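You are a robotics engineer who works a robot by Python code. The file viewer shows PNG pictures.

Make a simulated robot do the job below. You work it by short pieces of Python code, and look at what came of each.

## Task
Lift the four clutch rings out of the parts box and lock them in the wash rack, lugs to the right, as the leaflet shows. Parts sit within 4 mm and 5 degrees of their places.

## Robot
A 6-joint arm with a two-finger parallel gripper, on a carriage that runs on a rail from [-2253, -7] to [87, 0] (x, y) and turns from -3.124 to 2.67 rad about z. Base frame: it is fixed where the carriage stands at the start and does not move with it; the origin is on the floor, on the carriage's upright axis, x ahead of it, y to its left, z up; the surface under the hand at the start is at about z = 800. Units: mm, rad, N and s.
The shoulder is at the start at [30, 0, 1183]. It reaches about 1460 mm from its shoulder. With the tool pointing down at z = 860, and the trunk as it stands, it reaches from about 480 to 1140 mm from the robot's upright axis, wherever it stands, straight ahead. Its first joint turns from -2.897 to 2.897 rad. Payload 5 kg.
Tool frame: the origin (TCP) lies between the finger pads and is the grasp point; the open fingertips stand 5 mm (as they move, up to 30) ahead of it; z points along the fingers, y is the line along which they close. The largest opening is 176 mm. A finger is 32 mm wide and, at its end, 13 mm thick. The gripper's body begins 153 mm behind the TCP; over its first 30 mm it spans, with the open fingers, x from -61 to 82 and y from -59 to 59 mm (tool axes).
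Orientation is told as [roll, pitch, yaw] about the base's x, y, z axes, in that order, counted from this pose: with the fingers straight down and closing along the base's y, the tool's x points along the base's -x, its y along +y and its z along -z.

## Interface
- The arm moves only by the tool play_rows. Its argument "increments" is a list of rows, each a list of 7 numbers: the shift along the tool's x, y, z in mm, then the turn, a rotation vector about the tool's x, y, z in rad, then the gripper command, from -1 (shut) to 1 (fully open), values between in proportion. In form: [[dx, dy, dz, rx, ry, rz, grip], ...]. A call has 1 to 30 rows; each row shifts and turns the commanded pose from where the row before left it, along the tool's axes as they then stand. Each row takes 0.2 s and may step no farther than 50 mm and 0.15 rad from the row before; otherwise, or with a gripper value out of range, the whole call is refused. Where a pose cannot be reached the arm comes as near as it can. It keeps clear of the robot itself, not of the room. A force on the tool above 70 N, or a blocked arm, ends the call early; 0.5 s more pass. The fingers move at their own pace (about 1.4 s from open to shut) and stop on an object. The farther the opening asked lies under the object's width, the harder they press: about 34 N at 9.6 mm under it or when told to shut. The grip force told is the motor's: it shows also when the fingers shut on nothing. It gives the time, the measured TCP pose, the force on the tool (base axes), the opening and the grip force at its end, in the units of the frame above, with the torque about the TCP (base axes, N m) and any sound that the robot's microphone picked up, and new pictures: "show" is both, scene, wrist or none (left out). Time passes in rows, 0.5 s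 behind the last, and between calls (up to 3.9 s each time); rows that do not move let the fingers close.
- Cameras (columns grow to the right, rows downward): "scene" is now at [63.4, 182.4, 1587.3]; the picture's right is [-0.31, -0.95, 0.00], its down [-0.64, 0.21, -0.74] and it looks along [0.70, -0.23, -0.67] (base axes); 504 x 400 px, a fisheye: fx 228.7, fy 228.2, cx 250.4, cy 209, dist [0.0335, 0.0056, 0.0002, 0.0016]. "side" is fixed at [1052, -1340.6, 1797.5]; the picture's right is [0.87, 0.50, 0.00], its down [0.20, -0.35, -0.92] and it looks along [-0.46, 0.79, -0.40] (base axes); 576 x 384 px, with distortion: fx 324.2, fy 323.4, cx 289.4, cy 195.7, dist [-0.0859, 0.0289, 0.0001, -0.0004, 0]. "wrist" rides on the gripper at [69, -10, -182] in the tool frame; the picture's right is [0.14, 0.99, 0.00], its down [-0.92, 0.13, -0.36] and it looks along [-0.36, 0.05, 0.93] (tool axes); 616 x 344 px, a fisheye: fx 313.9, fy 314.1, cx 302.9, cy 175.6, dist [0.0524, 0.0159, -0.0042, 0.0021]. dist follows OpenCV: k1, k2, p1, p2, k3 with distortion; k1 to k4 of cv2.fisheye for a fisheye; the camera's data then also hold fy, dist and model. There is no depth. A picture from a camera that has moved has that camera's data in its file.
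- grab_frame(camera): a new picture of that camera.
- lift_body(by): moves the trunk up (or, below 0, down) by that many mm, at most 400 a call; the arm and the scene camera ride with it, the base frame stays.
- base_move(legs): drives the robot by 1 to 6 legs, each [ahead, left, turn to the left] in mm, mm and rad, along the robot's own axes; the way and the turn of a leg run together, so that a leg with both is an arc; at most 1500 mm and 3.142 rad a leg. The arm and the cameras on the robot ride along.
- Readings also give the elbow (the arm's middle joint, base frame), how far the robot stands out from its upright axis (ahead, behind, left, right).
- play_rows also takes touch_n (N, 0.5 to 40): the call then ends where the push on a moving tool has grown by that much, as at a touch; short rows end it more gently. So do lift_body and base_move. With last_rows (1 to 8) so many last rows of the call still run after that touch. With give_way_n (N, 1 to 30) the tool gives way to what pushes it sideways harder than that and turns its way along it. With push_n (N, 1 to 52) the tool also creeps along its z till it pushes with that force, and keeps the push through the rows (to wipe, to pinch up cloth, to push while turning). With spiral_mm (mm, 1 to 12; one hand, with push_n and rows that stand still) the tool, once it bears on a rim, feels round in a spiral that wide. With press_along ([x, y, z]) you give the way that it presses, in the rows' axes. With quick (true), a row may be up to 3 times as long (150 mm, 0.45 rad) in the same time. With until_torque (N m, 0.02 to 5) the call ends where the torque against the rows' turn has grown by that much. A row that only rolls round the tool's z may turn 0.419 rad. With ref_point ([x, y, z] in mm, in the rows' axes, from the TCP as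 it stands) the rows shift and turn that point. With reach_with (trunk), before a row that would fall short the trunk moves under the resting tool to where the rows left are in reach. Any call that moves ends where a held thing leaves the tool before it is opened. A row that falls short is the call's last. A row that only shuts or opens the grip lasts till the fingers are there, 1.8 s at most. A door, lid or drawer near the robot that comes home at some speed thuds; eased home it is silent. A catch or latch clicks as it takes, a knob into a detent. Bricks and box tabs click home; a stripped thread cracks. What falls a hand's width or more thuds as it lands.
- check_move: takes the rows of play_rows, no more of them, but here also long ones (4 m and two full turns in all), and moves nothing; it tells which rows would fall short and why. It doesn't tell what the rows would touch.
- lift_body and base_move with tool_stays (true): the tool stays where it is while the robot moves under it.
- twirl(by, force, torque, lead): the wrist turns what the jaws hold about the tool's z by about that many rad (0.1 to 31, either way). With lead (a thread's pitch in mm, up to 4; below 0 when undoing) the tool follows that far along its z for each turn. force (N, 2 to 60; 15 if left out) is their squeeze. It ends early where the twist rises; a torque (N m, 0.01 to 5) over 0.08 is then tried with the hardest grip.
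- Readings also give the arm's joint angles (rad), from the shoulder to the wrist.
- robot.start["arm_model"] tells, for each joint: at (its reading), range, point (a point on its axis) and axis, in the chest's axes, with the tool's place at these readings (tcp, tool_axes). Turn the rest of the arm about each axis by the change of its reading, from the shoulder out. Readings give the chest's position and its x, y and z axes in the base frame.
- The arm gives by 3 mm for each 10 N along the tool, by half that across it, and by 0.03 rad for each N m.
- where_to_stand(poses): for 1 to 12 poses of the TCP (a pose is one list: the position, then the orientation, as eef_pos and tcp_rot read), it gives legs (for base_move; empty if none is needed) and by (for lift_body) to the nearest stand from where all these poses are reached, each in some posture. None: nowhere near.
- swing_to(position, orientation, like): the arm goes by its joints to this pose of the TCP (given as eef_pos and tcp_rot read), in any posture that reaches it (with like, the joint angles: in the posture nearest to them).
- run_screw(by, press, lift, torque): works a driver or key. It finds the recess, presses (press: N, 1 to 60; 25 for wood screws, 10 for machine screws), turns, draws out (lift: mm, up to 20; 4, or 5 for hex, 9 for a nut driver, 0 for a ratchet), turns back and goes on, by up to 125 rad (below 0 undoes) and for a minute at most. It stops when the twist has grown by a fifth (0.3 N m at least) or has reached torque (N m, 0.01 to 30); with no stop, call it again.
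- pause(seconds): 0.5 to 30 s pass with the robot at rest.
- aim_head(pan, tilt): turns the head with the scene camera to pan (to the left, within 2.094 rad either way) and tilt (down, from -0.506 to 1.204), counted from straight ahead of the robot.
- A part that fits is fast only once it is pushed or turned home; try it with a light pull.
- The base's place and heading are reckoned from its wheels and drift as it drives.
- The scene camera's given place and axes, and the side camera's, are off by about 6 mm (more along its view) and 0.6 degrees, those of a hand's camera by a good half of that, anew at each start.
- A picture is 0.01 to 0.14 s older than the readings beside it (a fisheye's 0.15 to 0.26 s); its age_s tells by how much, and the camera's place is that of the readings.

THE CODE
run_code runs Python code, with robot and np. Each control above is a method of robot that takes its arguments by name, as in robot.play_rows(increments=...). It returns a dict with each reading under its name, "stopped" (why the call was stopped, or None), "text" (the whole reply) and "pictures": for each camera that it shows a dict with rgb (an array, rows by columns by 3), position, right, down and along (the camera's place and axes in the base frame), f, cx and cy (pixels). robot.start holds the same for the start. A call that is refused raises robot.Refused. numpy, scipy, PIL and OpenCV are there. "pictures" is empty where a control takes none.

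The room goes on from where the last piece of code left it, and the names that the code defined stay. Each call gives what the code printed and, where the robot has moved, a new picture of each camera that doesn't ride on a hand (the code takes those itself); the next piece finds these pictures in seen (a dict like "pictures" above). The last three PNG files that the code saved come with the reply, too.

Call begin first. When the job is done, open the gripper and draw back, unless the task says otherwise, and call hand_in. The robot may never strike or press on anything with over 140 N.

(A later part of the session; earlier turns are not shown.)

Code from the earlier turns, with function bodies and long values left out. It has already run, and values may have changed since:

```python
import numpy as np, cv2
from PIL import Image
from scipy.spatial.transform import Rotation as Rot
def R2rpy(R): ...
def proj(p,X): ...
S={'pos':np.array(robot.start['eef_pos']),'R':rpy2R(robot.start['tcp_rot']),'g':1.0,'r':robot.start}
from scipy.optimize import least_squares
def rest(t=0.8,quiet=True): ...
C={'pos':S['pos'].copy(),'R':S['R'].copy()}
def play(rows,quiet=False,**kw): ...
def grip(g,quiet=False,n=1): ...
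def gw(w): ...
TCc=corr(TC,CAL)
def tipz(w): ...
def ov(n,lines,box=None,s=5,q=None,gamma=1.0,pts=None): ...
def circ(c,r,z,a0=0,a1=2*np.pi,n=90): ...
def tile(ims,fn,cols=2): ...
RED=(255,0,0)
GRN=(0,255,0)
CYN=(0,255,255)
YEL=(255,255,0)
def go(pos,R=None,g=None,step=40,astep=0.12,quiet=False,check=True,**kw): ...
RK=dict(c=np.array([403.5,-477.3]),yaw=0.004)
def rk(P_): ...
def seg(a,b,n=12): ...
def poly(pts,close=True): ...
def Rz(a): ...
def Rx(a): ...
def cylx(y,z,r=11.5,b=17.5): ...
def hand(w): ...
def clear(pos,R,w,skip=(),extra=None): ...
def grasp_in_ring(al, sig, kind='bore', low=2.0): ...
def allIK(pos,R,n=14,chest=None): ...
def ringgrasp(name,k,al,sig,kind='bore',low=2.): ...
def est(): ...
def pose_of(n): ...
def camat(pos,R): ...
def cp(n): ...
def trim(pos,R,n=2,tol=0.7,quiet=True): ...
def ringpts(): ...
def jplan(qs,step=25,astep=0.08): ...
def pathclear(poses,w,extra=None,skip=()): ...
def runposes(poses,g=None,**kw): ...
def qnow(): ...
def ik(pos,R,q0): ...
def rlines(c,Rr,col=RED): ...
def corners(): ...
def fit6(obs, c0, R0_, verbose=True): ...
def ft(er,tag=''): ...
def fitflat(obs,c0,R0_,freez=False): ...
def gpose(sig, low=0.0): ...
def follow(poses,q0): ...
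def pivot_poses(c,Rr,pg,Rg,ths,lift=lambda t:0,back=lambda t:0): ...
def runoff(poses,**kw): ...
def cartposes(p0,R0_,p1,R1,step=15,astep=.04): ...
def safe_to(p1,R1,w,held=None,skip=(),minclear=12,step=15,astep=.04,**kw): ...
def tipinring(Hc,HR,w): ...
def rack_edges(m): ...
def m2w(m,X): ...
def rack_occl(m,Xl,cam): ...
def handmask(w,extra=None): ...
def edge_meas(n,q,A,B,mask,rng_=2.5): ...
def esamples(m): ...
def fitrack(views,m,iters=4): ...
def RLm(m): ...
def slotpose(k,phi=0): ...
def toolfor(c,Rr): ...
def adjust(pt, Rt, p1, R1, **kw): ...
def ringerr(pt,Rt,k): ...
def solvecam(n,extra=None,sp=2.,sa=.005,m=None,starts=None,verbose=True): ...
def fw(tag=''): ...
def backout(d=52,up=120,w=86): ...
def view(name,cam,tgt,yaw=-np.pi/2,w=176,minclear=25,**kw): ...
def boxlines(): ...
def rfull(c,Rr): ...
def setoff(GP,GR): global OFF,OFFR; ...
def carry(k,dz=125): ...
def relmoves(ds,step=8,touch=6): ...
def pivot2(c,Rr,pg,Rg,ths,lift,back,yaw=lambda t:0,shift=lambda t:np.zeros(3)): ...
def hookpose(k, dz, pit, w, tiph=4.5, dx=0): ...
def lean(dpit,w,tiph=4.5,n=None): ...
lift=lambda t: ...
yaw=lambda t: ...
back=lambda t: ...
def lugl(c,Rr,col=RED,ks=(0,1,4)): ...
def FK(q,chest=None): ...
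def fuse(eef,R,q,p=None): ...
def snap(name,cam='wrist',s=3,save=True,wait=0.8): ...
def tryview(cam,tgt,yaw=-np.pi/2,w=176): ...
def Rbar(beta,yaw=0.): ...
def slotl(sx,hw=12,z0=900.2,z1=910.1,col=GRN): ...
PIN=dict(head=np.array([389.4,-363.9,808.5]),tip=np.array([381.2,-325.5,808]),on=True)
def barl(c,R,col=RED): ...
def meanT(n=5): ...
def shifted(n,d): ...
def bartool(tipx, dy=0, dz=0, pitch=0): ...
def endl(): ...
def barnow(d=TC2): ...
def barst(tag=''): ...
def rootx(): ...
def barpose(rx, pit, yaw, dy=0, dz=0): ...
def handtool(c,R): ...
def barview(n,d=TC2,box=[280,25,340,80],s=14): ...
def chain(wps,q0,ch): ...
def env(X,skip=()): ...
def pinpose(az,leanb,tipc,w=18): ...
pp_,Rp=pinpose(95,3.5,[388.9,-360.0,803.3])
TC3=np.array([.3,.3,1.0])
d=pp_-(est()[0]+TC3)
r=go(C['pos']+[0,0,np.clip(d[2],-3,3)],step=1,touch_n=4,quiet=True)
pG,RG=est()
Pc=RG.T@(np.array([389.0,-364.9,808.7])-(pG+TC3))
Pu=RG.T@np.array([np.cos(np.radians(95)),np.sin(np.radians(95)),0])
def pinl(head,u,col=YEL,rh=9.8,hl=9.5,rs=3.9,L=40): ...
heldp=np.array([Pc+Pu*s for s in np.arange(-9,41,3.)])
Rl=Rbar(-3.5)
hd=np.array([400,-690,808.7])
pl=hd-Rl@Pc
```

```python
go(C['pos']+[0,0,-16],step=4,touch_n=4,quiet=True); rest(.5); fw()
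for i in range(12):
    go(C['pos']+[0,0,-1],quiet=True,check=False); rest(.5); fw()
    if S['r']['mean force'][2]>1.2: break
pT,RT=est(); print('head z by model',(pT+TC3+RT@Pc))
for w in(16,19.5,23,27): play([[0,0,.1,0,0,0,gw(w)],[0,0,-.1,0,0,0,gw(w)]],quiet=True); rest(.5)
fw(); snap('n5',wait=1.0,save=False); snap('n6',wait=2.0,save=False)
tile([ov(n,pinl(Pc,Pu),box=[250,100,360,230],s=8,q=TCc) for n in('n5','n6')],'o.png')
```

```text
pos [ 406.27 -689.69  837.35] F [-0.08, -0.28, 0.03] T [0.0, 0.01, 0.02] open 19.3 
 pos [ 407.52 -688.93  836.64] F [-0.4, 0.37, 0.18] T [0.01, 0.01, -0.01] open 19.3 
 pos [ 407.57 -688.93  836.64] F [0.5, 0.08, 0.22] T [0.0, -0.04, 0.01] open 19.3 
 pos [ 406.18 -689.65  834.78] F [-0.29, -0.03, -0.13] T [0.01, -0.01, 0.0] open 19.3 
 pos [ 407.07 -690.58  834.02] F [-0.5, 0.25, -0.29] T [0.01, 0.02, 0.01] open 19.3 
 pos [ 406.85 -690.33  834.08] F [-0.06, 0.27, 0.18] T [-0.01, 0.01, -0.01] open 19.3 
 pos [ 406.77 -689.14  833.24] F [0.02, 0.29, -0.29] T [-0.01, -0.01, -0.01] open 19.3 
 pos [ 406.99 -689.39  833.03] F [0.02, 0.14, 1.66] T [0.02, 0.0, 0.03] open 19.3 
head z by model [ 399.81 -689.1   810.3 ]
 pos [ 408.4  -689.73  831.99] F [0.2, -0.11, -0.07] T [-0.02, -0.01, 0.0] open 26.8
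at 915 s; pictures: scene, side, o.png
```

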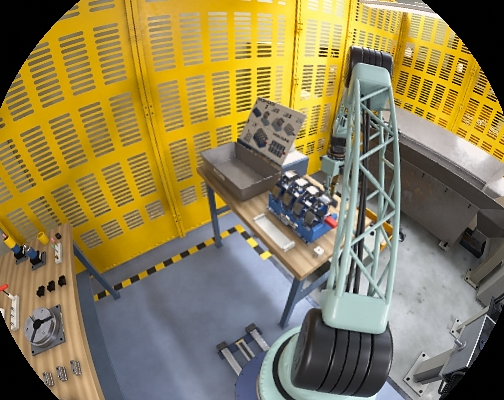

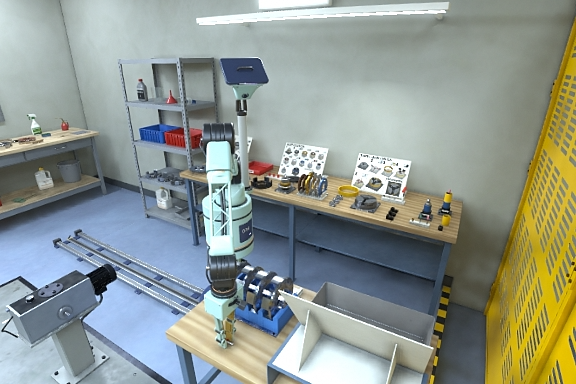

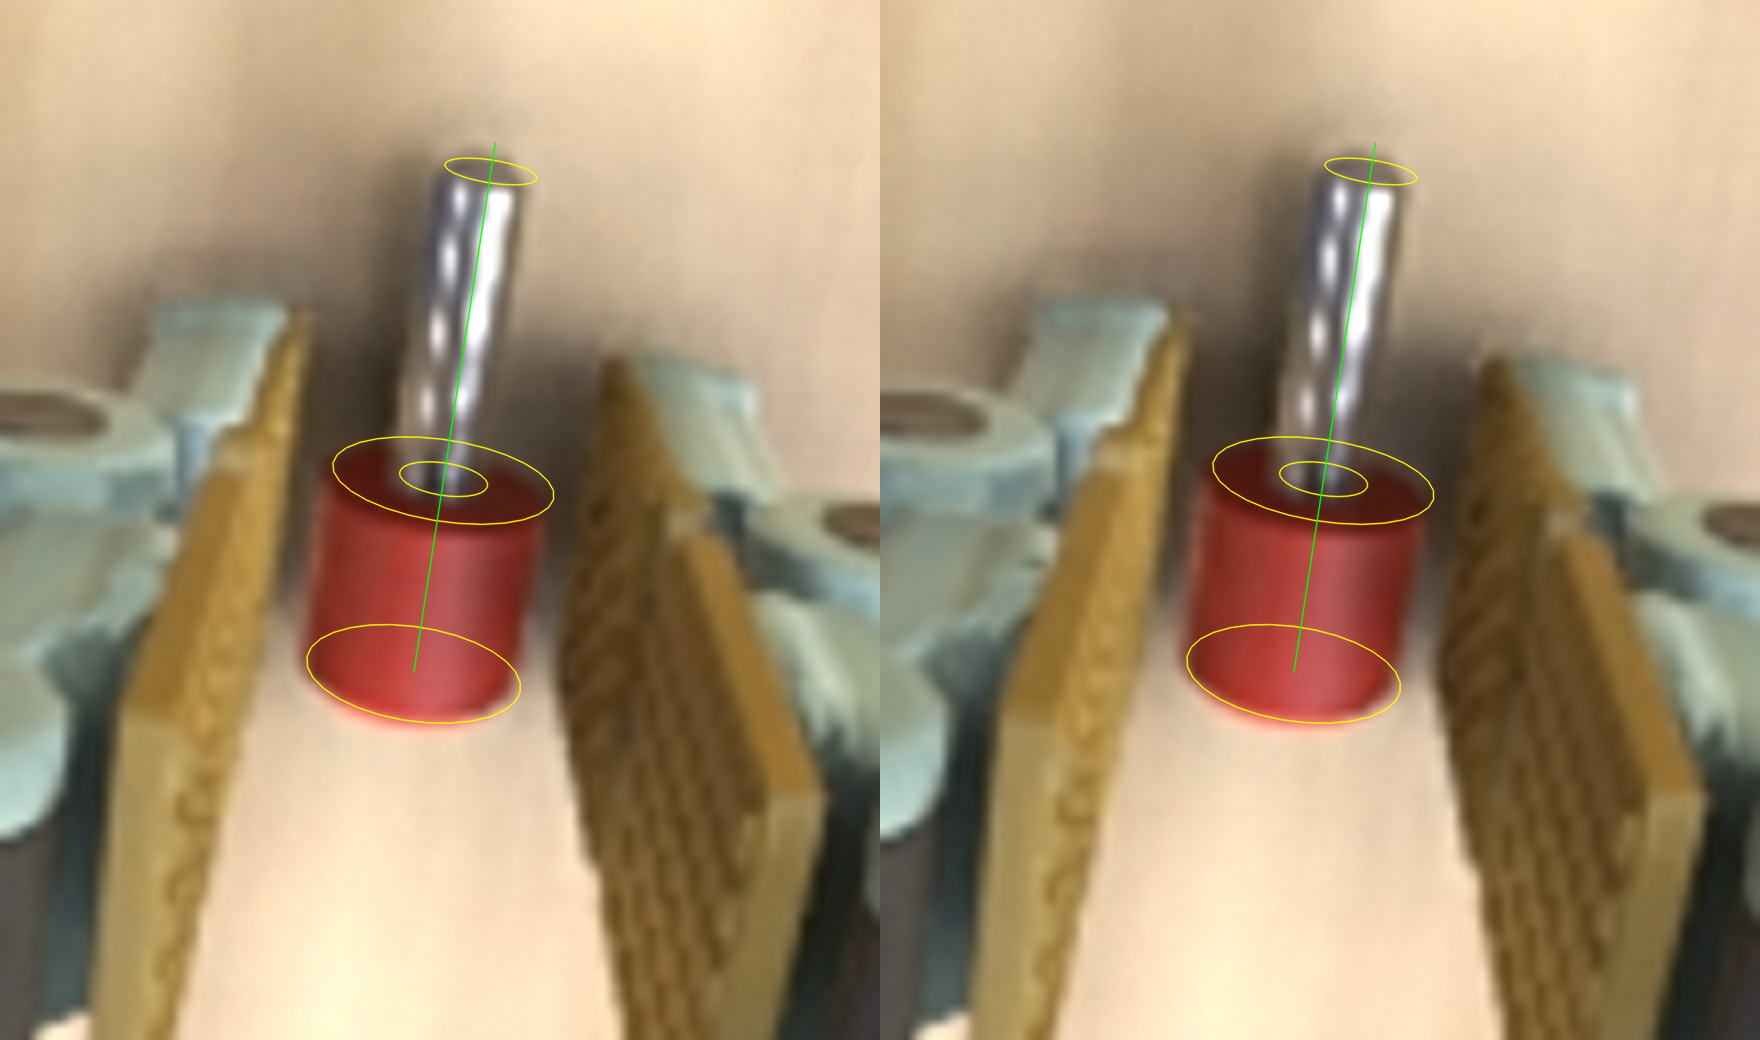

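```python
HD=pT+RT@Pc; print(HD)
def regpose(b,zA,w=27,s_end=2.5):
    R=Rbar(b); s0=-10.1+(s_end+10.1)*np.clip(b/65,0,1); A=np.array([HD[0]+s0,HD[1],zA+(32*np.sin(np.radians(-b)) if b<0 else 0)])
    return A-R@np.array([-16,0,tipz(w)]),R
S['g']=gw(34); play([[0,0,.1,0,0,0,gw(34)],[0,0,-.1,0,0,0,gw(34)]],quiet=True)
ims=[]
for b0,b1 in((-3.5,20),(20,42),(42,65)):
    p_,R_=est(); pn,Rn=regpose(b0,805 if b0>0 else p_[2]+(R_@np.array([16,0,tipz(27)]))[2]); 
    off=C['pos']-p_; offR=C['R']@R_.T
    poses=[regpose(b,805) for b in np.linspace(b0,b1,17)[1:]]
    pp=follow(poses,qnow()); assert len(pp)==len(poses); pathclear(pp,34,skip=('table',))
    r=runposes([(p+off,offR@R,q) for p,R,q in pp]); rest(.8); fw(); p_,R_=est(); print('err',p_-poses[-1][0],Rot.from_matrix(R_@poses[-1][1].T).as_rotvec()*1e3)
    nm='n7_%d'%b1; snap(nm,wait=0,save=False); ims.append(ov(nm,pinl(HD,np.array([1.,0,0])),box=[265,100,345,220],s=7))
    if r['stopped']: break
tile(ims,'o.png',cols=3)
```

```text
[ 399.51 -689.4   809.3 ]
 path n 16 min clear ((72.5, 'b:S4'), 15) tcp lo [ 398.28 -689.4   834.5 ] hi [ 406.44 -689.4   838.05]
t 919.2 pos [395.9, -690.6, 836.4] rot [0.001, 0.347, 3.141] F [-0.3, 1.2, 0.7] T [0.03, 0.03, 0.02] open 33.4 gf 0.0 stop None
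    {'joint angles': [1.04, 0.911, 0.0, 1.747, 0.801, 0.419, 1.374], "joints allow a turn about the tool's z of": [1.571, -4.363]}
 pos [ 397.36 -690.27  837.75] F [-0.06, 0.17, -0.12] T [0.03, -0.01, 0.02] open 33.4 
err [-0.92 -0.87 -0.3 ] [-3.11  1.94  1.83]
 path n 16 min clear ((66.7, 'b:S4'), 14) tcp lo [ 389.8  -689.4   837.52] hi [ 397.75 -689.4   838.42]
t 923.6 pos [388.9, -690.6, 835.8] rot [-0.001, 0.742, 3.138] F [-0.5, -0.7, -0.4] T [0.03, -0.03, 0.03] open 33.4 gf 0.1 stop None
    {'joint angles': [1.178, 0.965, 0.0, 1.866, 1.604, 0.674, 0.469], "joints allow a turn about the tool's z of": [2.443, -3.491]}
 pos [ 389.37 -689.96  836.36] F [-0.35, 0.07, -0.14] T [0.0, 0.02, 0.0] open 33.4 
err [-0.43 -0.56 -1.15] [ 0.21 -8.8   0.46]
 path n 16 min clear ((66.4, 'b:S4'), 2) tcp lo [ 382.17 -689.4   831.9 ] hi [ 389.27 -689.4   837.31]
t 928.0 pos [378.6, -690.7, 832.4] rot [-0.014, 1.129, 3.124] F [0.1, 0.0, 0.7] T [0.0, 0.06, -0.05] open 33.4 gf 0.0 stop None
    {'joint angles': [1.288, 1.108, 0.0, 1.881, 1.78, 1.094, 0.171], "joints allow a turn about the tool's z of": [2.793, -3.142]}
 pos [ 380.42 -689.3   833.49] F [0.08, -0.1, -0.17] T [0.03, -0.02, 0.0] open 33.4 
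err [-1.75  0.1   1.58] [ 4.98  4.14 -2.06]
at 929 s; pictures: scene, side, o.png
```

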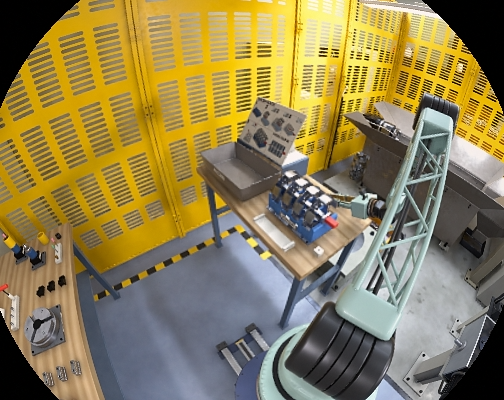

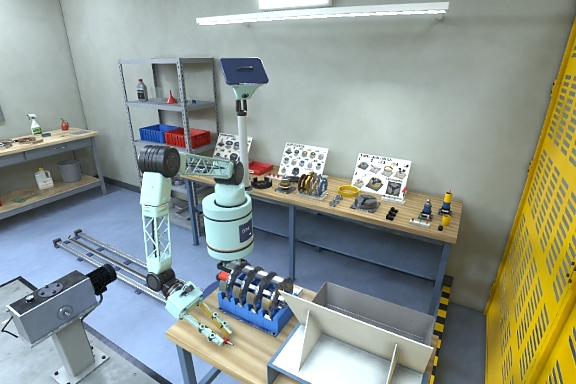

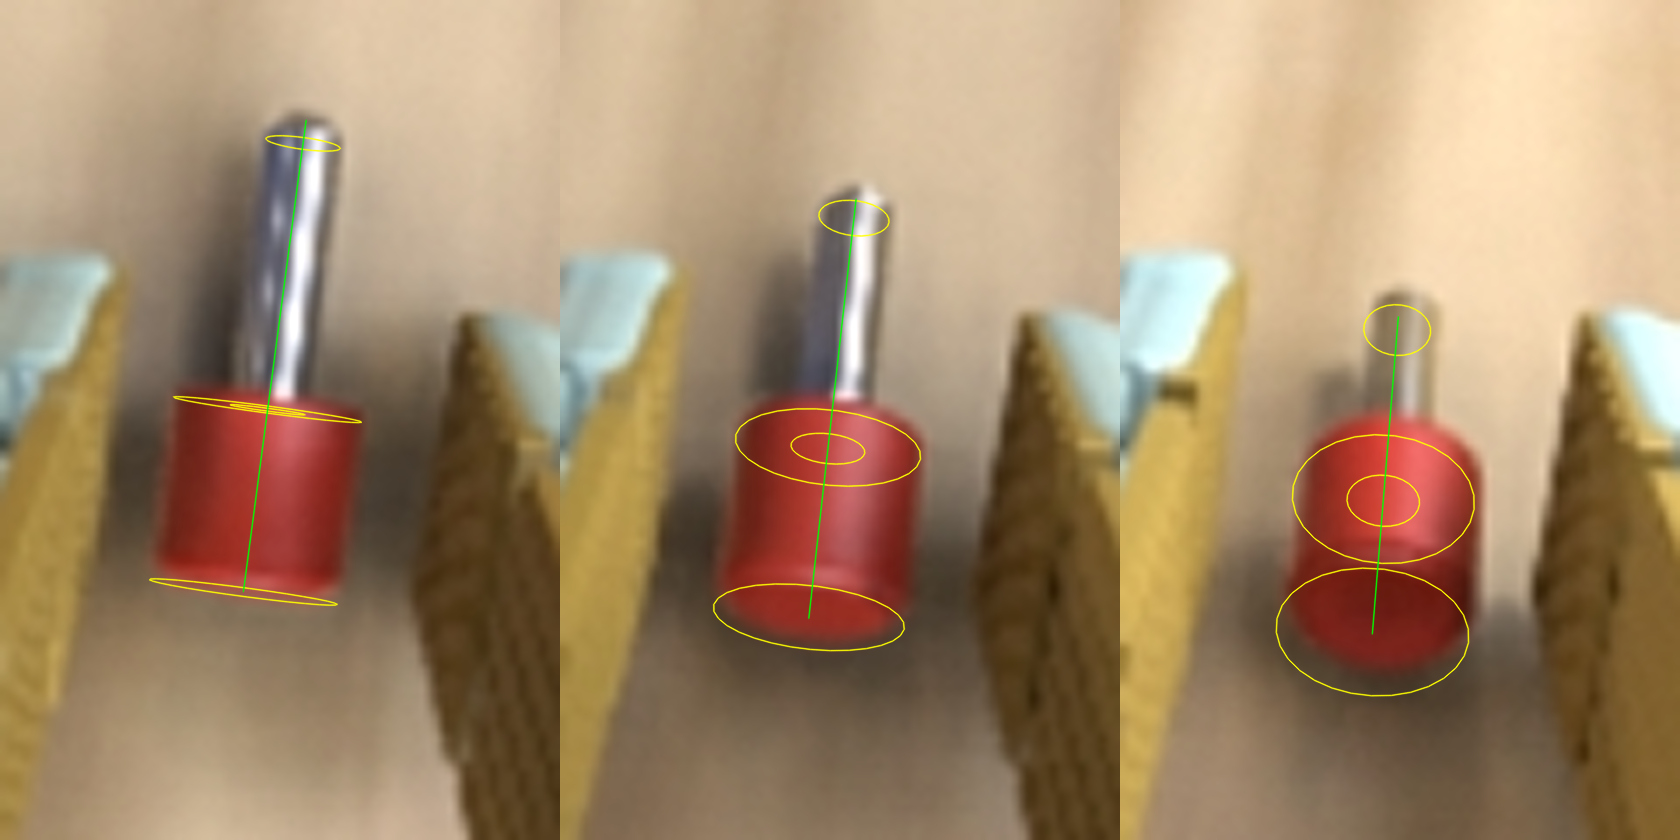

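```python
go(C['pos']+[3,-.7,0],quiet=True,check=False)
for i in range(9):
    go(C['pos']+[0,0,-1],quiet=True,check=False); rest(.5); fw()
    if S['r']['mean force'][2]>1.0: break
p_,R_=est(); print('A est',p_+R_@np.array([-16,0,tipz(33)])); zA0=(p_+R_@np.array([-16,0,tipz(33)]))[2]
go(C['pos']+[0,0,2.2],quiet=True,check=False); rest(.6); fw(); p_,R_=est(); print('A est',p_+R_@np.array([-16,0,tipz(33)]))
snap('n8',wait=.5,save=False)
for w in(28,24,21,18): play([[0,0,.1,0,0,0,gw(w)],[0,0,-.1,0,0,0,gw(w)]],quiet=True)
rest(.5); fw(); grip(-1); rest(.6); fw(); pG,RG=est(); snap('n9',wait=0,save=False)
go(C['pos']+[0,0,30],step=5,quiet=True); rest(.6); fw(); snap('n10',wait=.5,save=False)
tile([ov(n,[],box=[265,110,345,220],s=7) for n in('n8','n9','n10')],'o.png',cols=3)
```

```text
pos [ 384.13 -690.17  833.08] F [-0.07, 0.03, -0.3] T [0.03, -0.02, 0.0] open 33.4 
 pos [ 383.43 -689.43  831.48] F [0.04, 0.17, -0.04] T [-0.01, -0.01, 0.01] open 33.4 
 pos [ 383.5  -689.97  830.23] F [0.41, -0.15, -0.11] T [-0.02, 0.02, -0.02] open 33.4 
 pos [ 383.33 -690.11  829.7 ] F [-0.14, 0.03, 0.1] T [-0.01, 0.02, 0.01] open 33.4 
 pos [ 384.13 -689.62  828.59] F [-0.06, -0.2, 0.35] T [0.01, 0.03, 0.04] open 33.4 
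 pos [ 383.06 -690.35  827.71] F [0.54, 0.42, 1.65] T [-0.03, -0.03, 0.03] open 33.4 
A est [ 403.15 -690.23  800.66]
 pos [ 384.03 -689.66  829.6 ] F [-0.04, 0.05, 0.07] T [-0.05, -0.03, -0.01] open 33.4 
A est [ 404.06 -689.58  802.5 ]
 pos [ 383.33 -690.21  829.1 ] F [-0.17, -0.13, -0.01] T [0.0, 0.02, 0.0] open 20.0 
t 940.9 pos [381.9, -691.7, 827.6] rot [-0.014, 1.131, 3.125] F [0.4, -0.1, 0.2] T [-0.03, -0.01, 0.01] open 19.5 gf 32.3 stop None
    {'mean force': [-0.02, -0.07, -0.43], 'joint angles': [1.285, 1.115, 0.0, 1.874, 1.784, 1.094, 0.171], "joints allow a turn about the tool's z of": [2.793, -3.142]}
 pos [ 383.27 -690.22  829.07] F [0.09, 0.25, -0.23] T [0.02, -0.02, 0.0] open 19.5 
 pos [ 384.48 -689.07  857.99] F [0.18, -0.12, 0.17] T [0.01, -0.02, 0.03] open 19.5
at 944 s; pictures: scene, side, o.png
```

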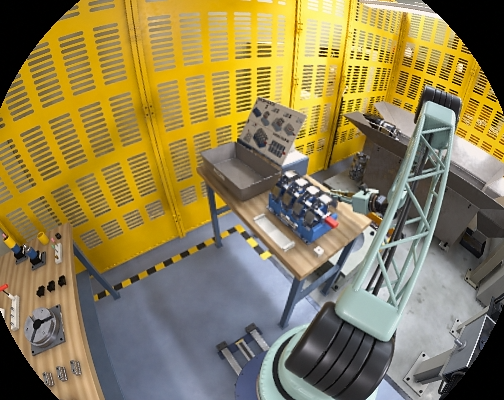

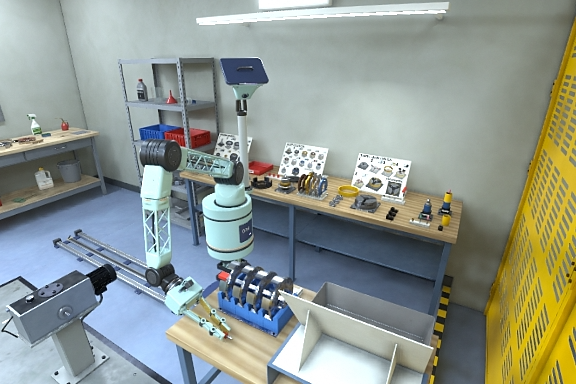

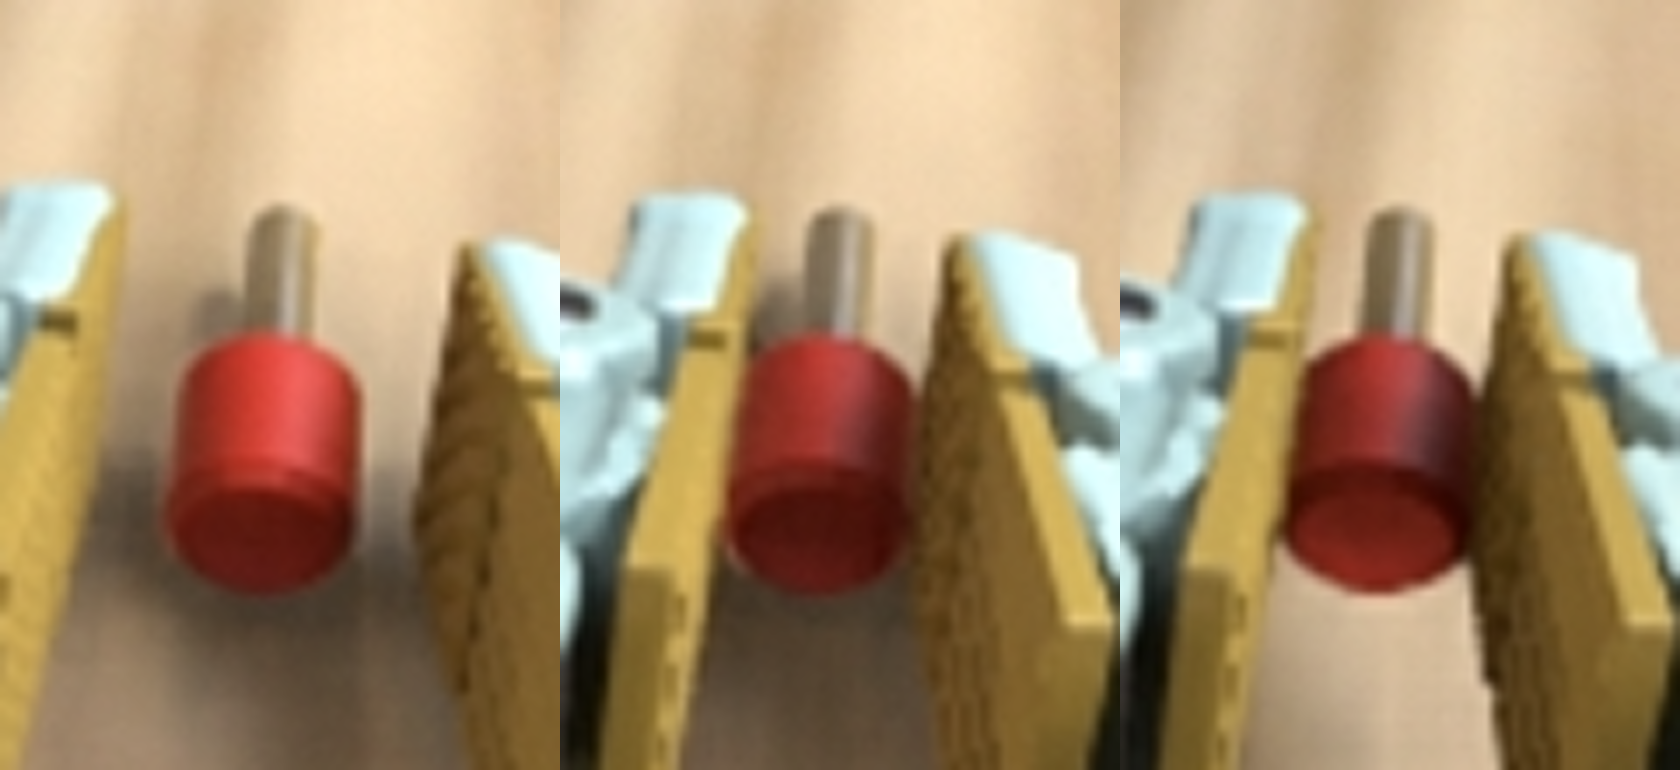

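```python
Pu=RG.T@np.array([1.,0,0]); Pu[1]=0; Pu/=np.linalg.norm(Pu)
def sil(Pc,Pu):
    L=pinl(Pc,Pu); a=proj(TCc,np.vstack([L[0][0],L[1][0]])); t=proj(TCc,np.vstack([L[2][0],Pc+Pu*40]))
    return a[:,1].min(),a[:,1].max(),(a[:,0].min()+a[:,0].max())/2,t[:,1].min(),proj(TCc,(Pc+Pu*37.5)[None])[0,0]
o7=lambda u,v:((u-1120+.5)/7-.5+265,(v+.5)/7-.5+110)
obs=[o7(0,333)[1],o7(0,594)[1],o7(1381,0)[0],o7(0,206)[1],o7(1402,0)[0]]
def mk(v): 
    c=RG.T@(np.array([v[0],pG[1],810.8])-pG); c[1]=v[1]; u=Pu+[0,v[2],0]; return c,u/np.linalg.norm(u)
s=least_squares(lambda v:np.array(sil(*mk(v)))-obs,[401,0,0]); Pc,Pu=mk(s.x); print(s.x,s.fun,Pc,Pu)
Image.fromarray(ov('n10',pinl(Pc,Pu),box=[265,110,345,220],s=9,q=TCc)).save('o.png')
heldp=np.array([Pc+Pu*s_ for s_ in np.arange(-9,41,3.)])
HOLE=rk([161.5,0,909.5])[0]
def pintool(tip,az=RK['yaw']):
    # rotation taking Pu to straight down, tool y along -y
    e1=Pu; e2=np.array([0,1.,0])-Pu*Pu[1]; e2/=np.linalg.norm(e2); A=np.c_[e1,e2,np.cross(e1,e2)]
    w1=np.array([0,0,-1.]); w2=Rz(az)@np.array([0,-1.,0]); B=np.c_[w1,w2,np.cross(w1,w2)]
    R=B@A.T; return np.array(tip,float)-R@(Pc+Pu*40),R
for dz in(15,0,-20,-25,-30): p_,R_=pintool(HOLE+[0,0,dz]); print(dz,p_,clear(p_,R_,19.6))
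print(R2rpy(R_))
```

```text
[400.79  -0.18  -0.  ] [-0.23  0.61 -0.04 -0.54  0.07] [-9.08 -0.18 23.63] [ 0.43 -0.    0.91]
15 [ 583.64 -476.97  982.03] [(28.1, 'f:S1'), (39.7, 'f:bar'), (41.1, 'f:brk'), (60.9, 'f:box')]
0 [ 583.64 -476.97  967.03] [(24.7, 'f:bar'), (27.6, 'f:brk'), (28.1, 'f:S1'), (47.1, 'f:rack')]
-20 [ 583.64 -476.97  947.03] [(4.7, 'f:bar'), (11.5, 'f:brk'), (30.6, 'f:S1'), (35.4, 'f:rack')]
-25 [ 583.64 -476.97  942.03] [(-0.3, 'f:bar'), (10.1, 'f:brk'), (31.9, 'f:S1'), (32.3, 'f:rack')]
-30 [ 583.64 -476.97  937.03] [(-1.4, 'f:bar'), (10.0, 'f:brk'), (28.4, 'f:rack'), (33.1, 'f:S1')]
[ 0.   -0.44 -3.14]
at 944 s; pictures: o.png
```

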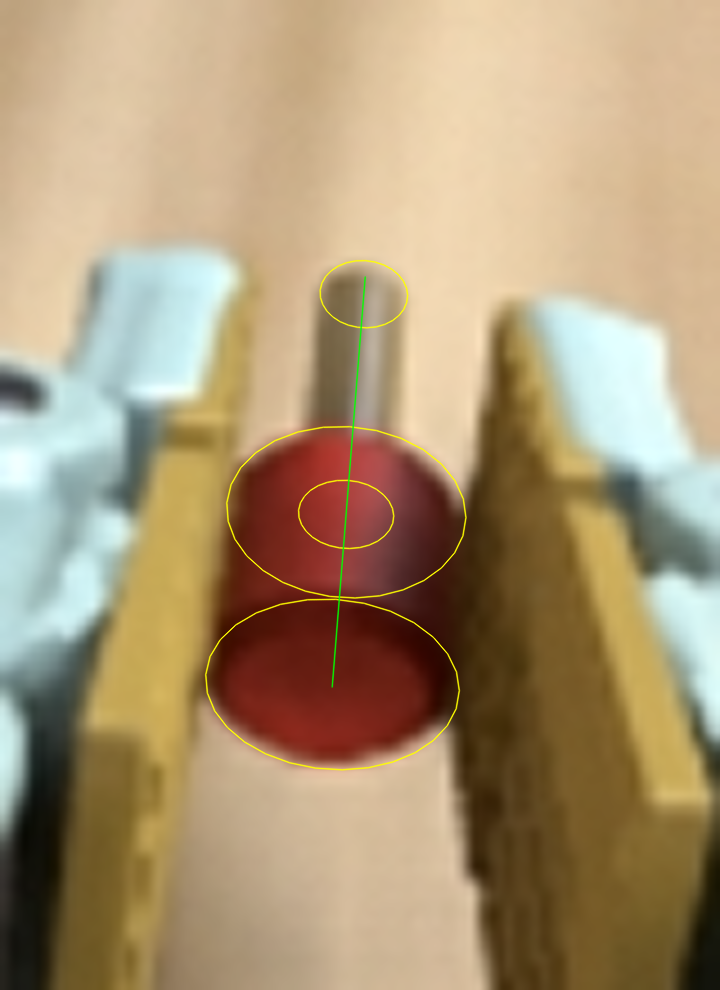

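```python
p1,R1=pintool(HOLE+[0,0,15])
safe_to(np.array([395,-690,1080.]),Rbar(42),19.6,heldp,step=25,astep=.06)
safe_to(np.array([470,-600,1090.]),Rbar(5),19.6,heldp,step=25,astep=.06)
safe_to(np.r_[p1[0]+5,p1[1],1090],R1,19.6,heldp,step=25,astep=.06)
safe_to(p1+[0,0,10],R1,19.6,heldp,step=15); trim(p1,R1); snap('m1',wait=.6)
def holel(H=None,col=RED):
    H=HOLE if H is None else H; c=H-Rz(RK['yaw'])@np.array([304.4,0,4])
    L=[poly([[286,-11,4],[315.5,-11,4],[328,-5.5,2],[328,5.5,2],[315.5,11,4],[286,11,4]]),circ([304.4,0],4.5,4),seg([315.5,-11,4],[315.5,11,4]),seg([292,-11,4],[292,11,4])]
    return [(X@Rz(RK['yaw']).T+c,col) for X in L]+[(poly(rk([[132.5,-25.8,921.7],[142.9,-25.8,921.7],[142.9,25.8,921.7],[132.5,25.8,921.7]])),CYN)]
def pinview(n,d=(0,0,0),box=[275,105,340,190],s=12):
    q=shifted(n,d); p_,R_=pose_of(n); p_=p_+d; print(n,'tip-hole',p_+R_@(Pc+Pu*40)-HOLE,'axis',R_@Pu)
    tile([ov(n,holel()+pinl(p_+R_@Pc,R_@Pu),box=box,s=s,q=q),ov(n,[],box=box,s=s,gamma=.8)],'o.png')
pinview('m1')
```

```text
path n 12 min clear ((42.9, 'f:table'), 0) tcp lo [ 385.05 -690.    869.13] hi [ 395.   -689.07 1080.  ]
t 947.1 pos [393.7, -690.9, 1077.9] rot [0.006, 0.736, 3.138] F [-0.4, 0.7, -0.4] T [-0.03, 0.0, -0.03] open 19.5 gf 32.5 stop None
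    {'joint angles': [1.169, 0.649, 0.0, 1.847, 1.211, 0.719, 0.988], "joints allow a turn about the tool's z of": [1.92, -4.014]}
 path n 14 min clear ((89.0, 'x:S2'), 13) tcp lo [ 398.27 -685.77 1079.27] hi [ 470. -600. 1090.]
t 950.5 pos [470.0, -601.3, 1090.7] rot [0.004, 0.083, -3.141] F [-0.4, 0.4, 1.0] T [0.02, -0.02, -0.02] open 19.5 gf 33.0 stop None
    {'joint angles': [0.817, 0.641, 0.0, 1.595, 0.08, 0.846, 2.271], "joints allow a turn about the tool's z of": [0.698, -5.236]}
 path n 12 min clear ((43.8, 'x:S1'), 7) tcp lo [ 476.76 -594.13 1090.  ] hi [ 588.64 -476.97 1091.1 ]
t 953.5 pos [587.1, -477.1, 1089.7] rot [-0.004, -0.441, -3.14] F [0.2, -0.1, -0.3] T [0.01, -0.06, -0.01] open 19.5 gf 32.7 stop None
    {'joint angles': [0.511, 0.888, 0.0, 1.136, -0.208, 1.508, 2.681], "joints allow a turn about the tool's z of": [0.175, -5.585]}
 path n 10 min clear ((22.9, 'x:brk'), 9) tcp lo [ 583.64 -476.97  992.03] hi [ 587.98 -476.02 1084.95]
t 955.8 pos [581.7, -478.5, 993.3] rot [0.0, -0.437, -3.142] F [0.8, 0.2, -0.3] T [-0.02, 0.01, -0.01] open 19.5 gf 32.5 stop None
    {'joint angles': [0.515, 0.953, 0.0, 1.22, -0.215, 1.358, 2.712], "joints allow a turn about the tool's z of": [0.175, -5.585]}
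  trim err [-0.26  0.11 -0.3 ] [ 4.78 -0.76  0.65]
m1 tip-hole [-0.05 -0.66 14.46] axis [ 0.    0.01 -1.  ]
at 959 s; pictures: scene, side, m1.png, o.png
```

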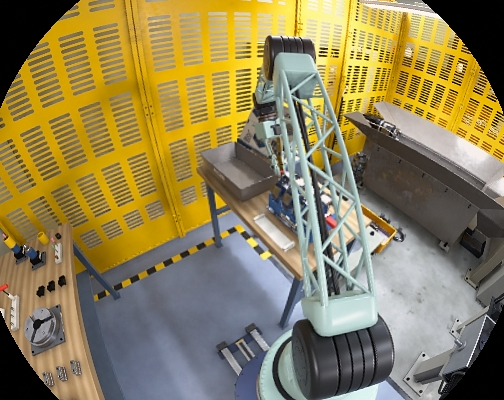

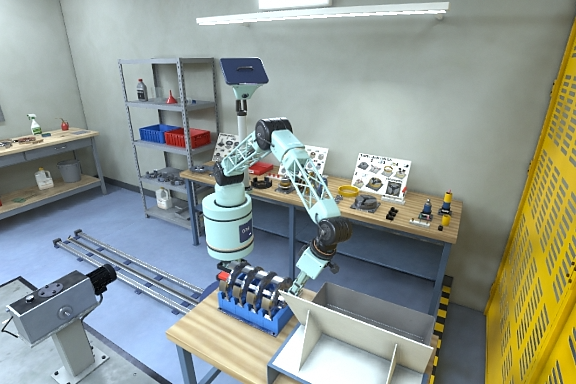

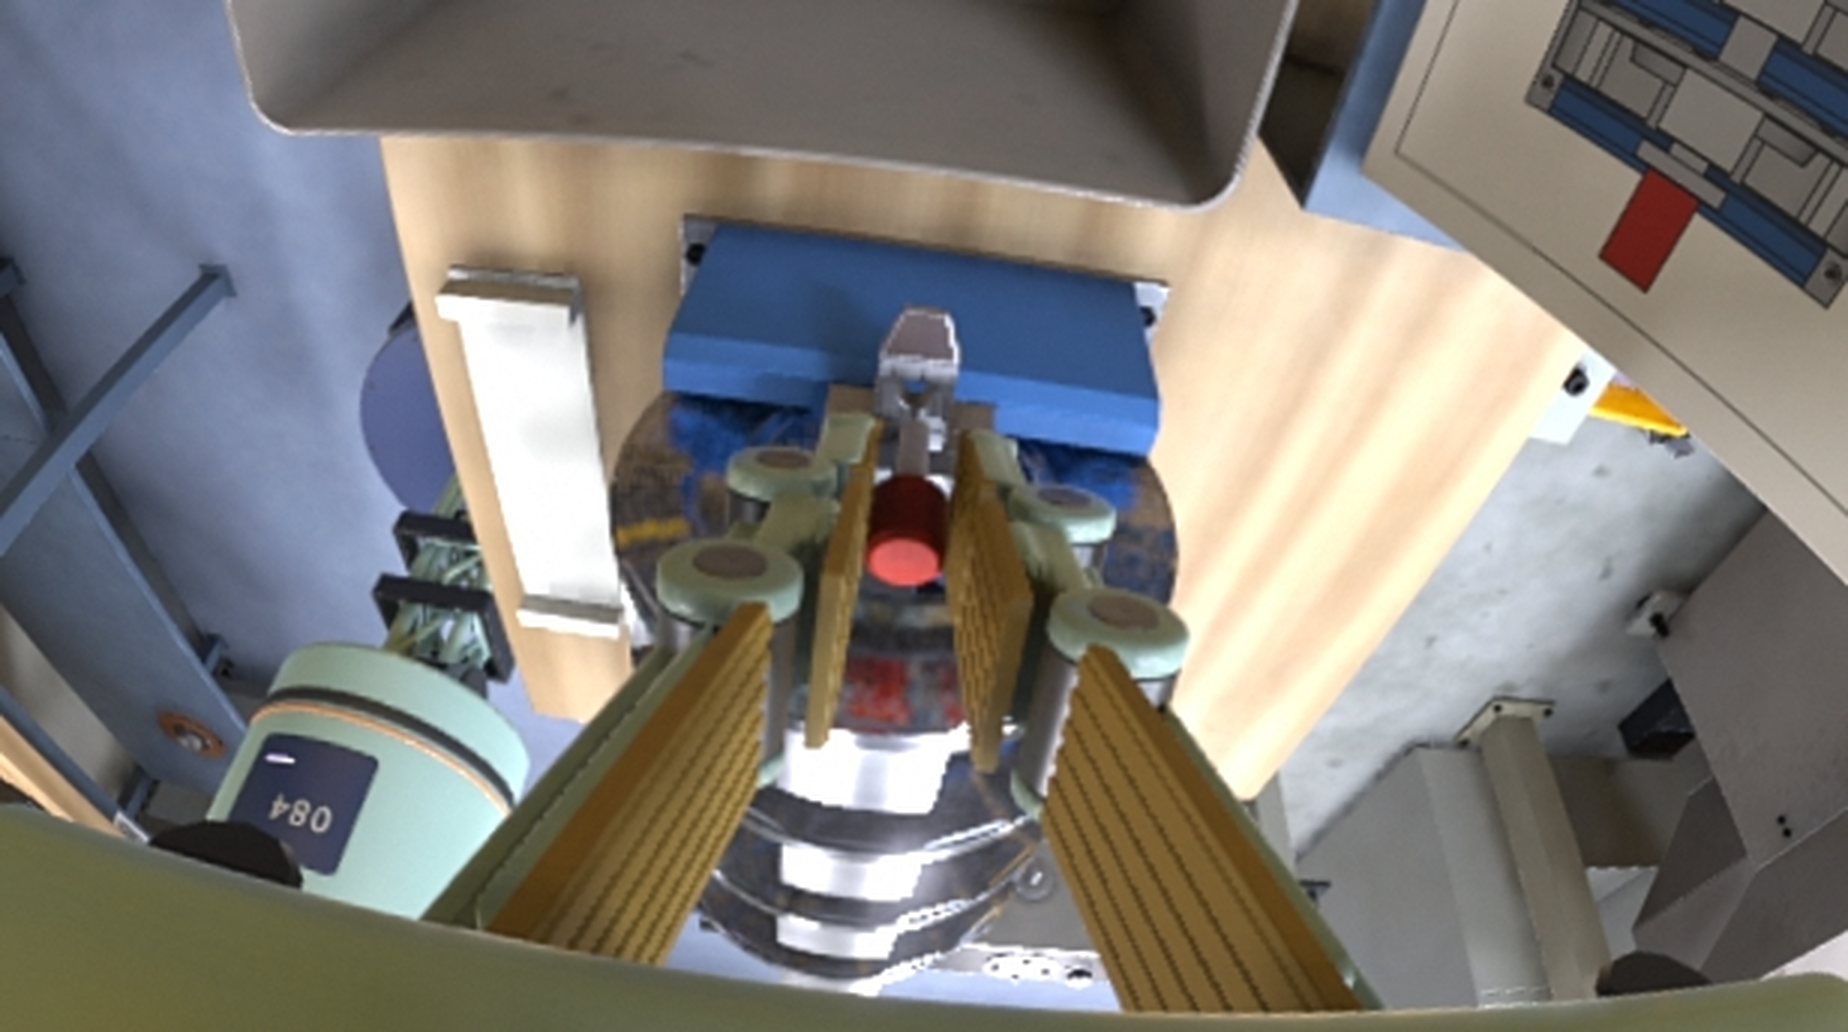

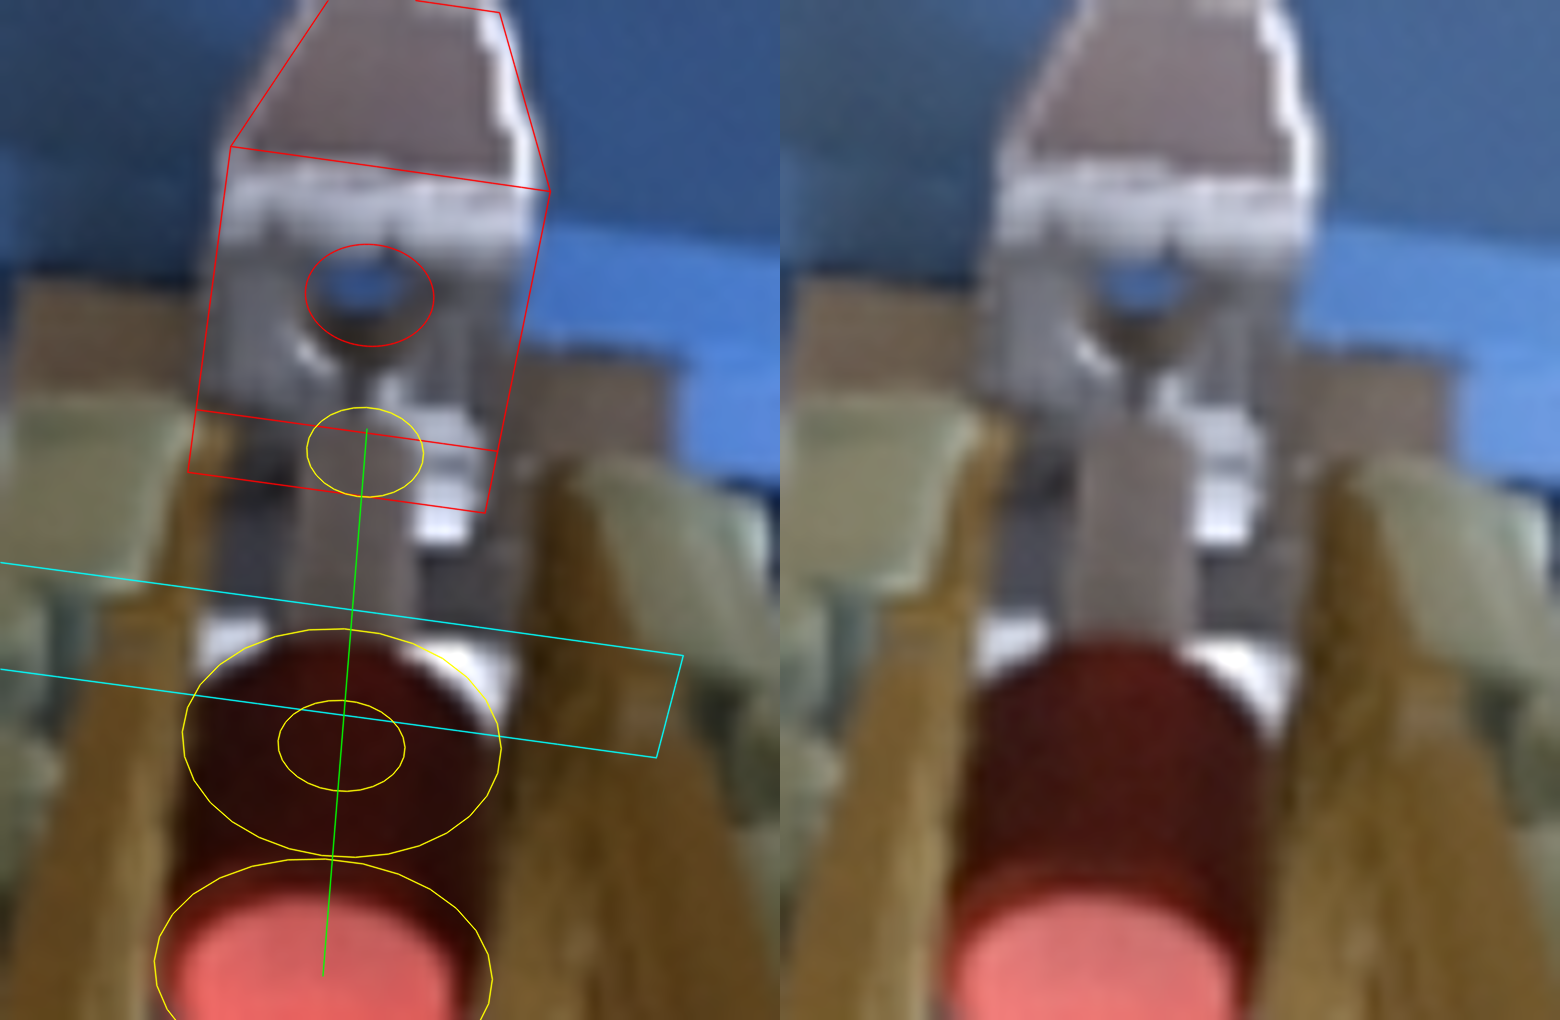

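```python
q,pt,Rt=solvecam('m1',heldp)
go(C['pos']+[-1.2,.3,-10],step=3,touch_n=4,quiet=True); snap('m2',wait=1.0,save=False); fw(); pinview('m2',box=[280,110,330,170],s=16)
q,pt,Rt=solvecam('m2',heldp)
```

```text
m1 score 16 n 20 med 0.14 tool corr [-5.01 -0.29 -0.12] [-0.15  4.1  -0.18]
 pos [ 583.74 -476.08  970.96] F [0.02, 0.02, -0.32] T [0.0, 0.0, 0.02] open 19.5 
m2 tip-hole [0.25 0.28 4.18] axis [ 0.  0. -1.]
m2 score 15 n 17 med 0.11 tool corr [ 1.81 -0.05 -2.09] [-1.13 -3.02 -1.12]
at 962 s; pictures: scene, side, o.png
```

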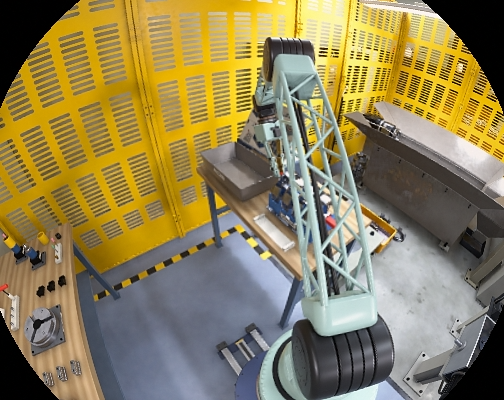

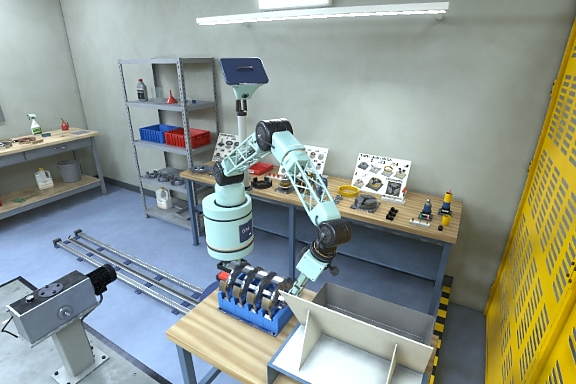

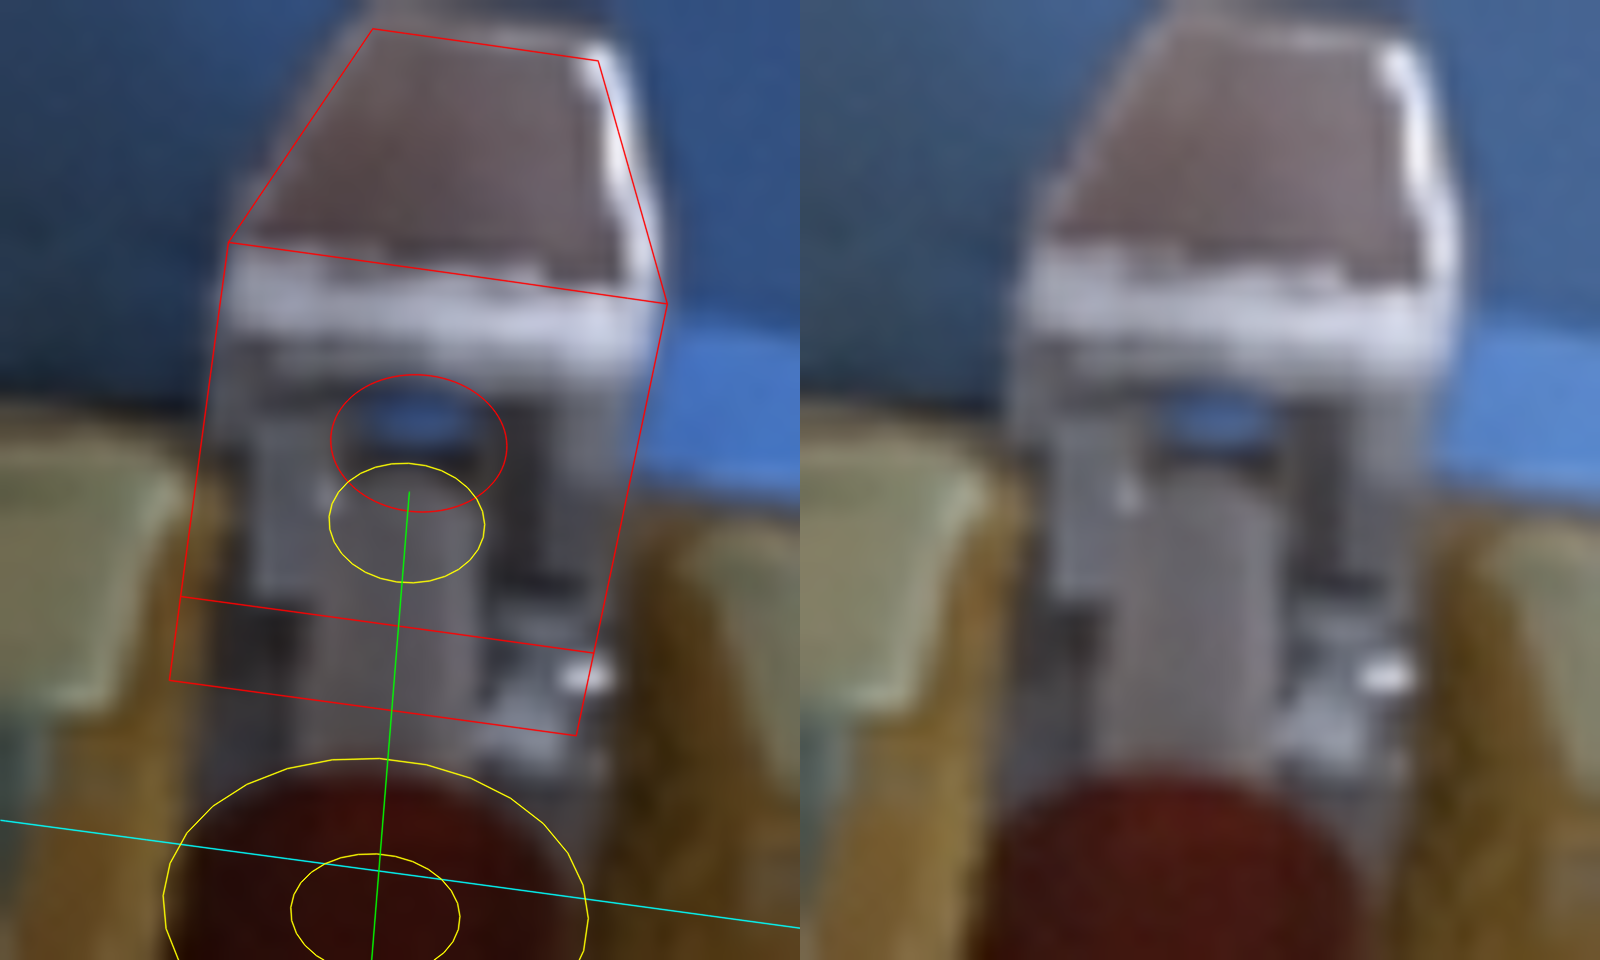

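```python
def pinst():
    p_,R_=est(); print('tip-hole',(p_+R_@(Pc+Pu*40)-HOLE).round(1),'F',S['r']['mean force'],'open',S['r']['opening'])
go(C['pos']+[-.5,-.3,-1.5],quiet=True,check=False); rest(.5); pinst()
for i in range(7):
    go(C['pos']+[0,0,-1.5],quiet=True,check=False); rest(.5); pinst()
    if S['r']['mean force'][2]>3: break
snap('m3',wait=.5,save=False); pinview('m3',box=[280,115,330,190],s=14)
```

```text
tip-hole [0.3 1.1 2.4] F [-0.08, -0.5, -0.16] open 19.5
tip-hole [-0.7  1.3  0.9] F [0.36, 0.22, 0.09] open 19.5
tip-hole [-0.7 -0.8 -1.2] F [-0.08, -0.07, 0.19] open 19.5
tip-hole [ 0.3  1.2 -1.2] F [0.36, 0.16, -0.29] open 19.5
tip-hole [ 0.1  0.7 -2.8] F [-0.11, -0.2, -0.26] open 19.5
tip-hole [-0.9  1.2 -4.9] F [0.51, -0.05, -0.25] open 19.5
tip-hole [-0.1  1.8 -7. ] F [0.53, 0.31, -0.27] open 19.5
tip-hole [-1.3  1.6 -7.9] F [0.1, -0.12, -0.19] open 19.5
m3 tip-hole [-1.03  1.12 -8.16] axis [ 0.    0.01 -1.  ]
at 970 s; pictures: scene, side, o.png
```

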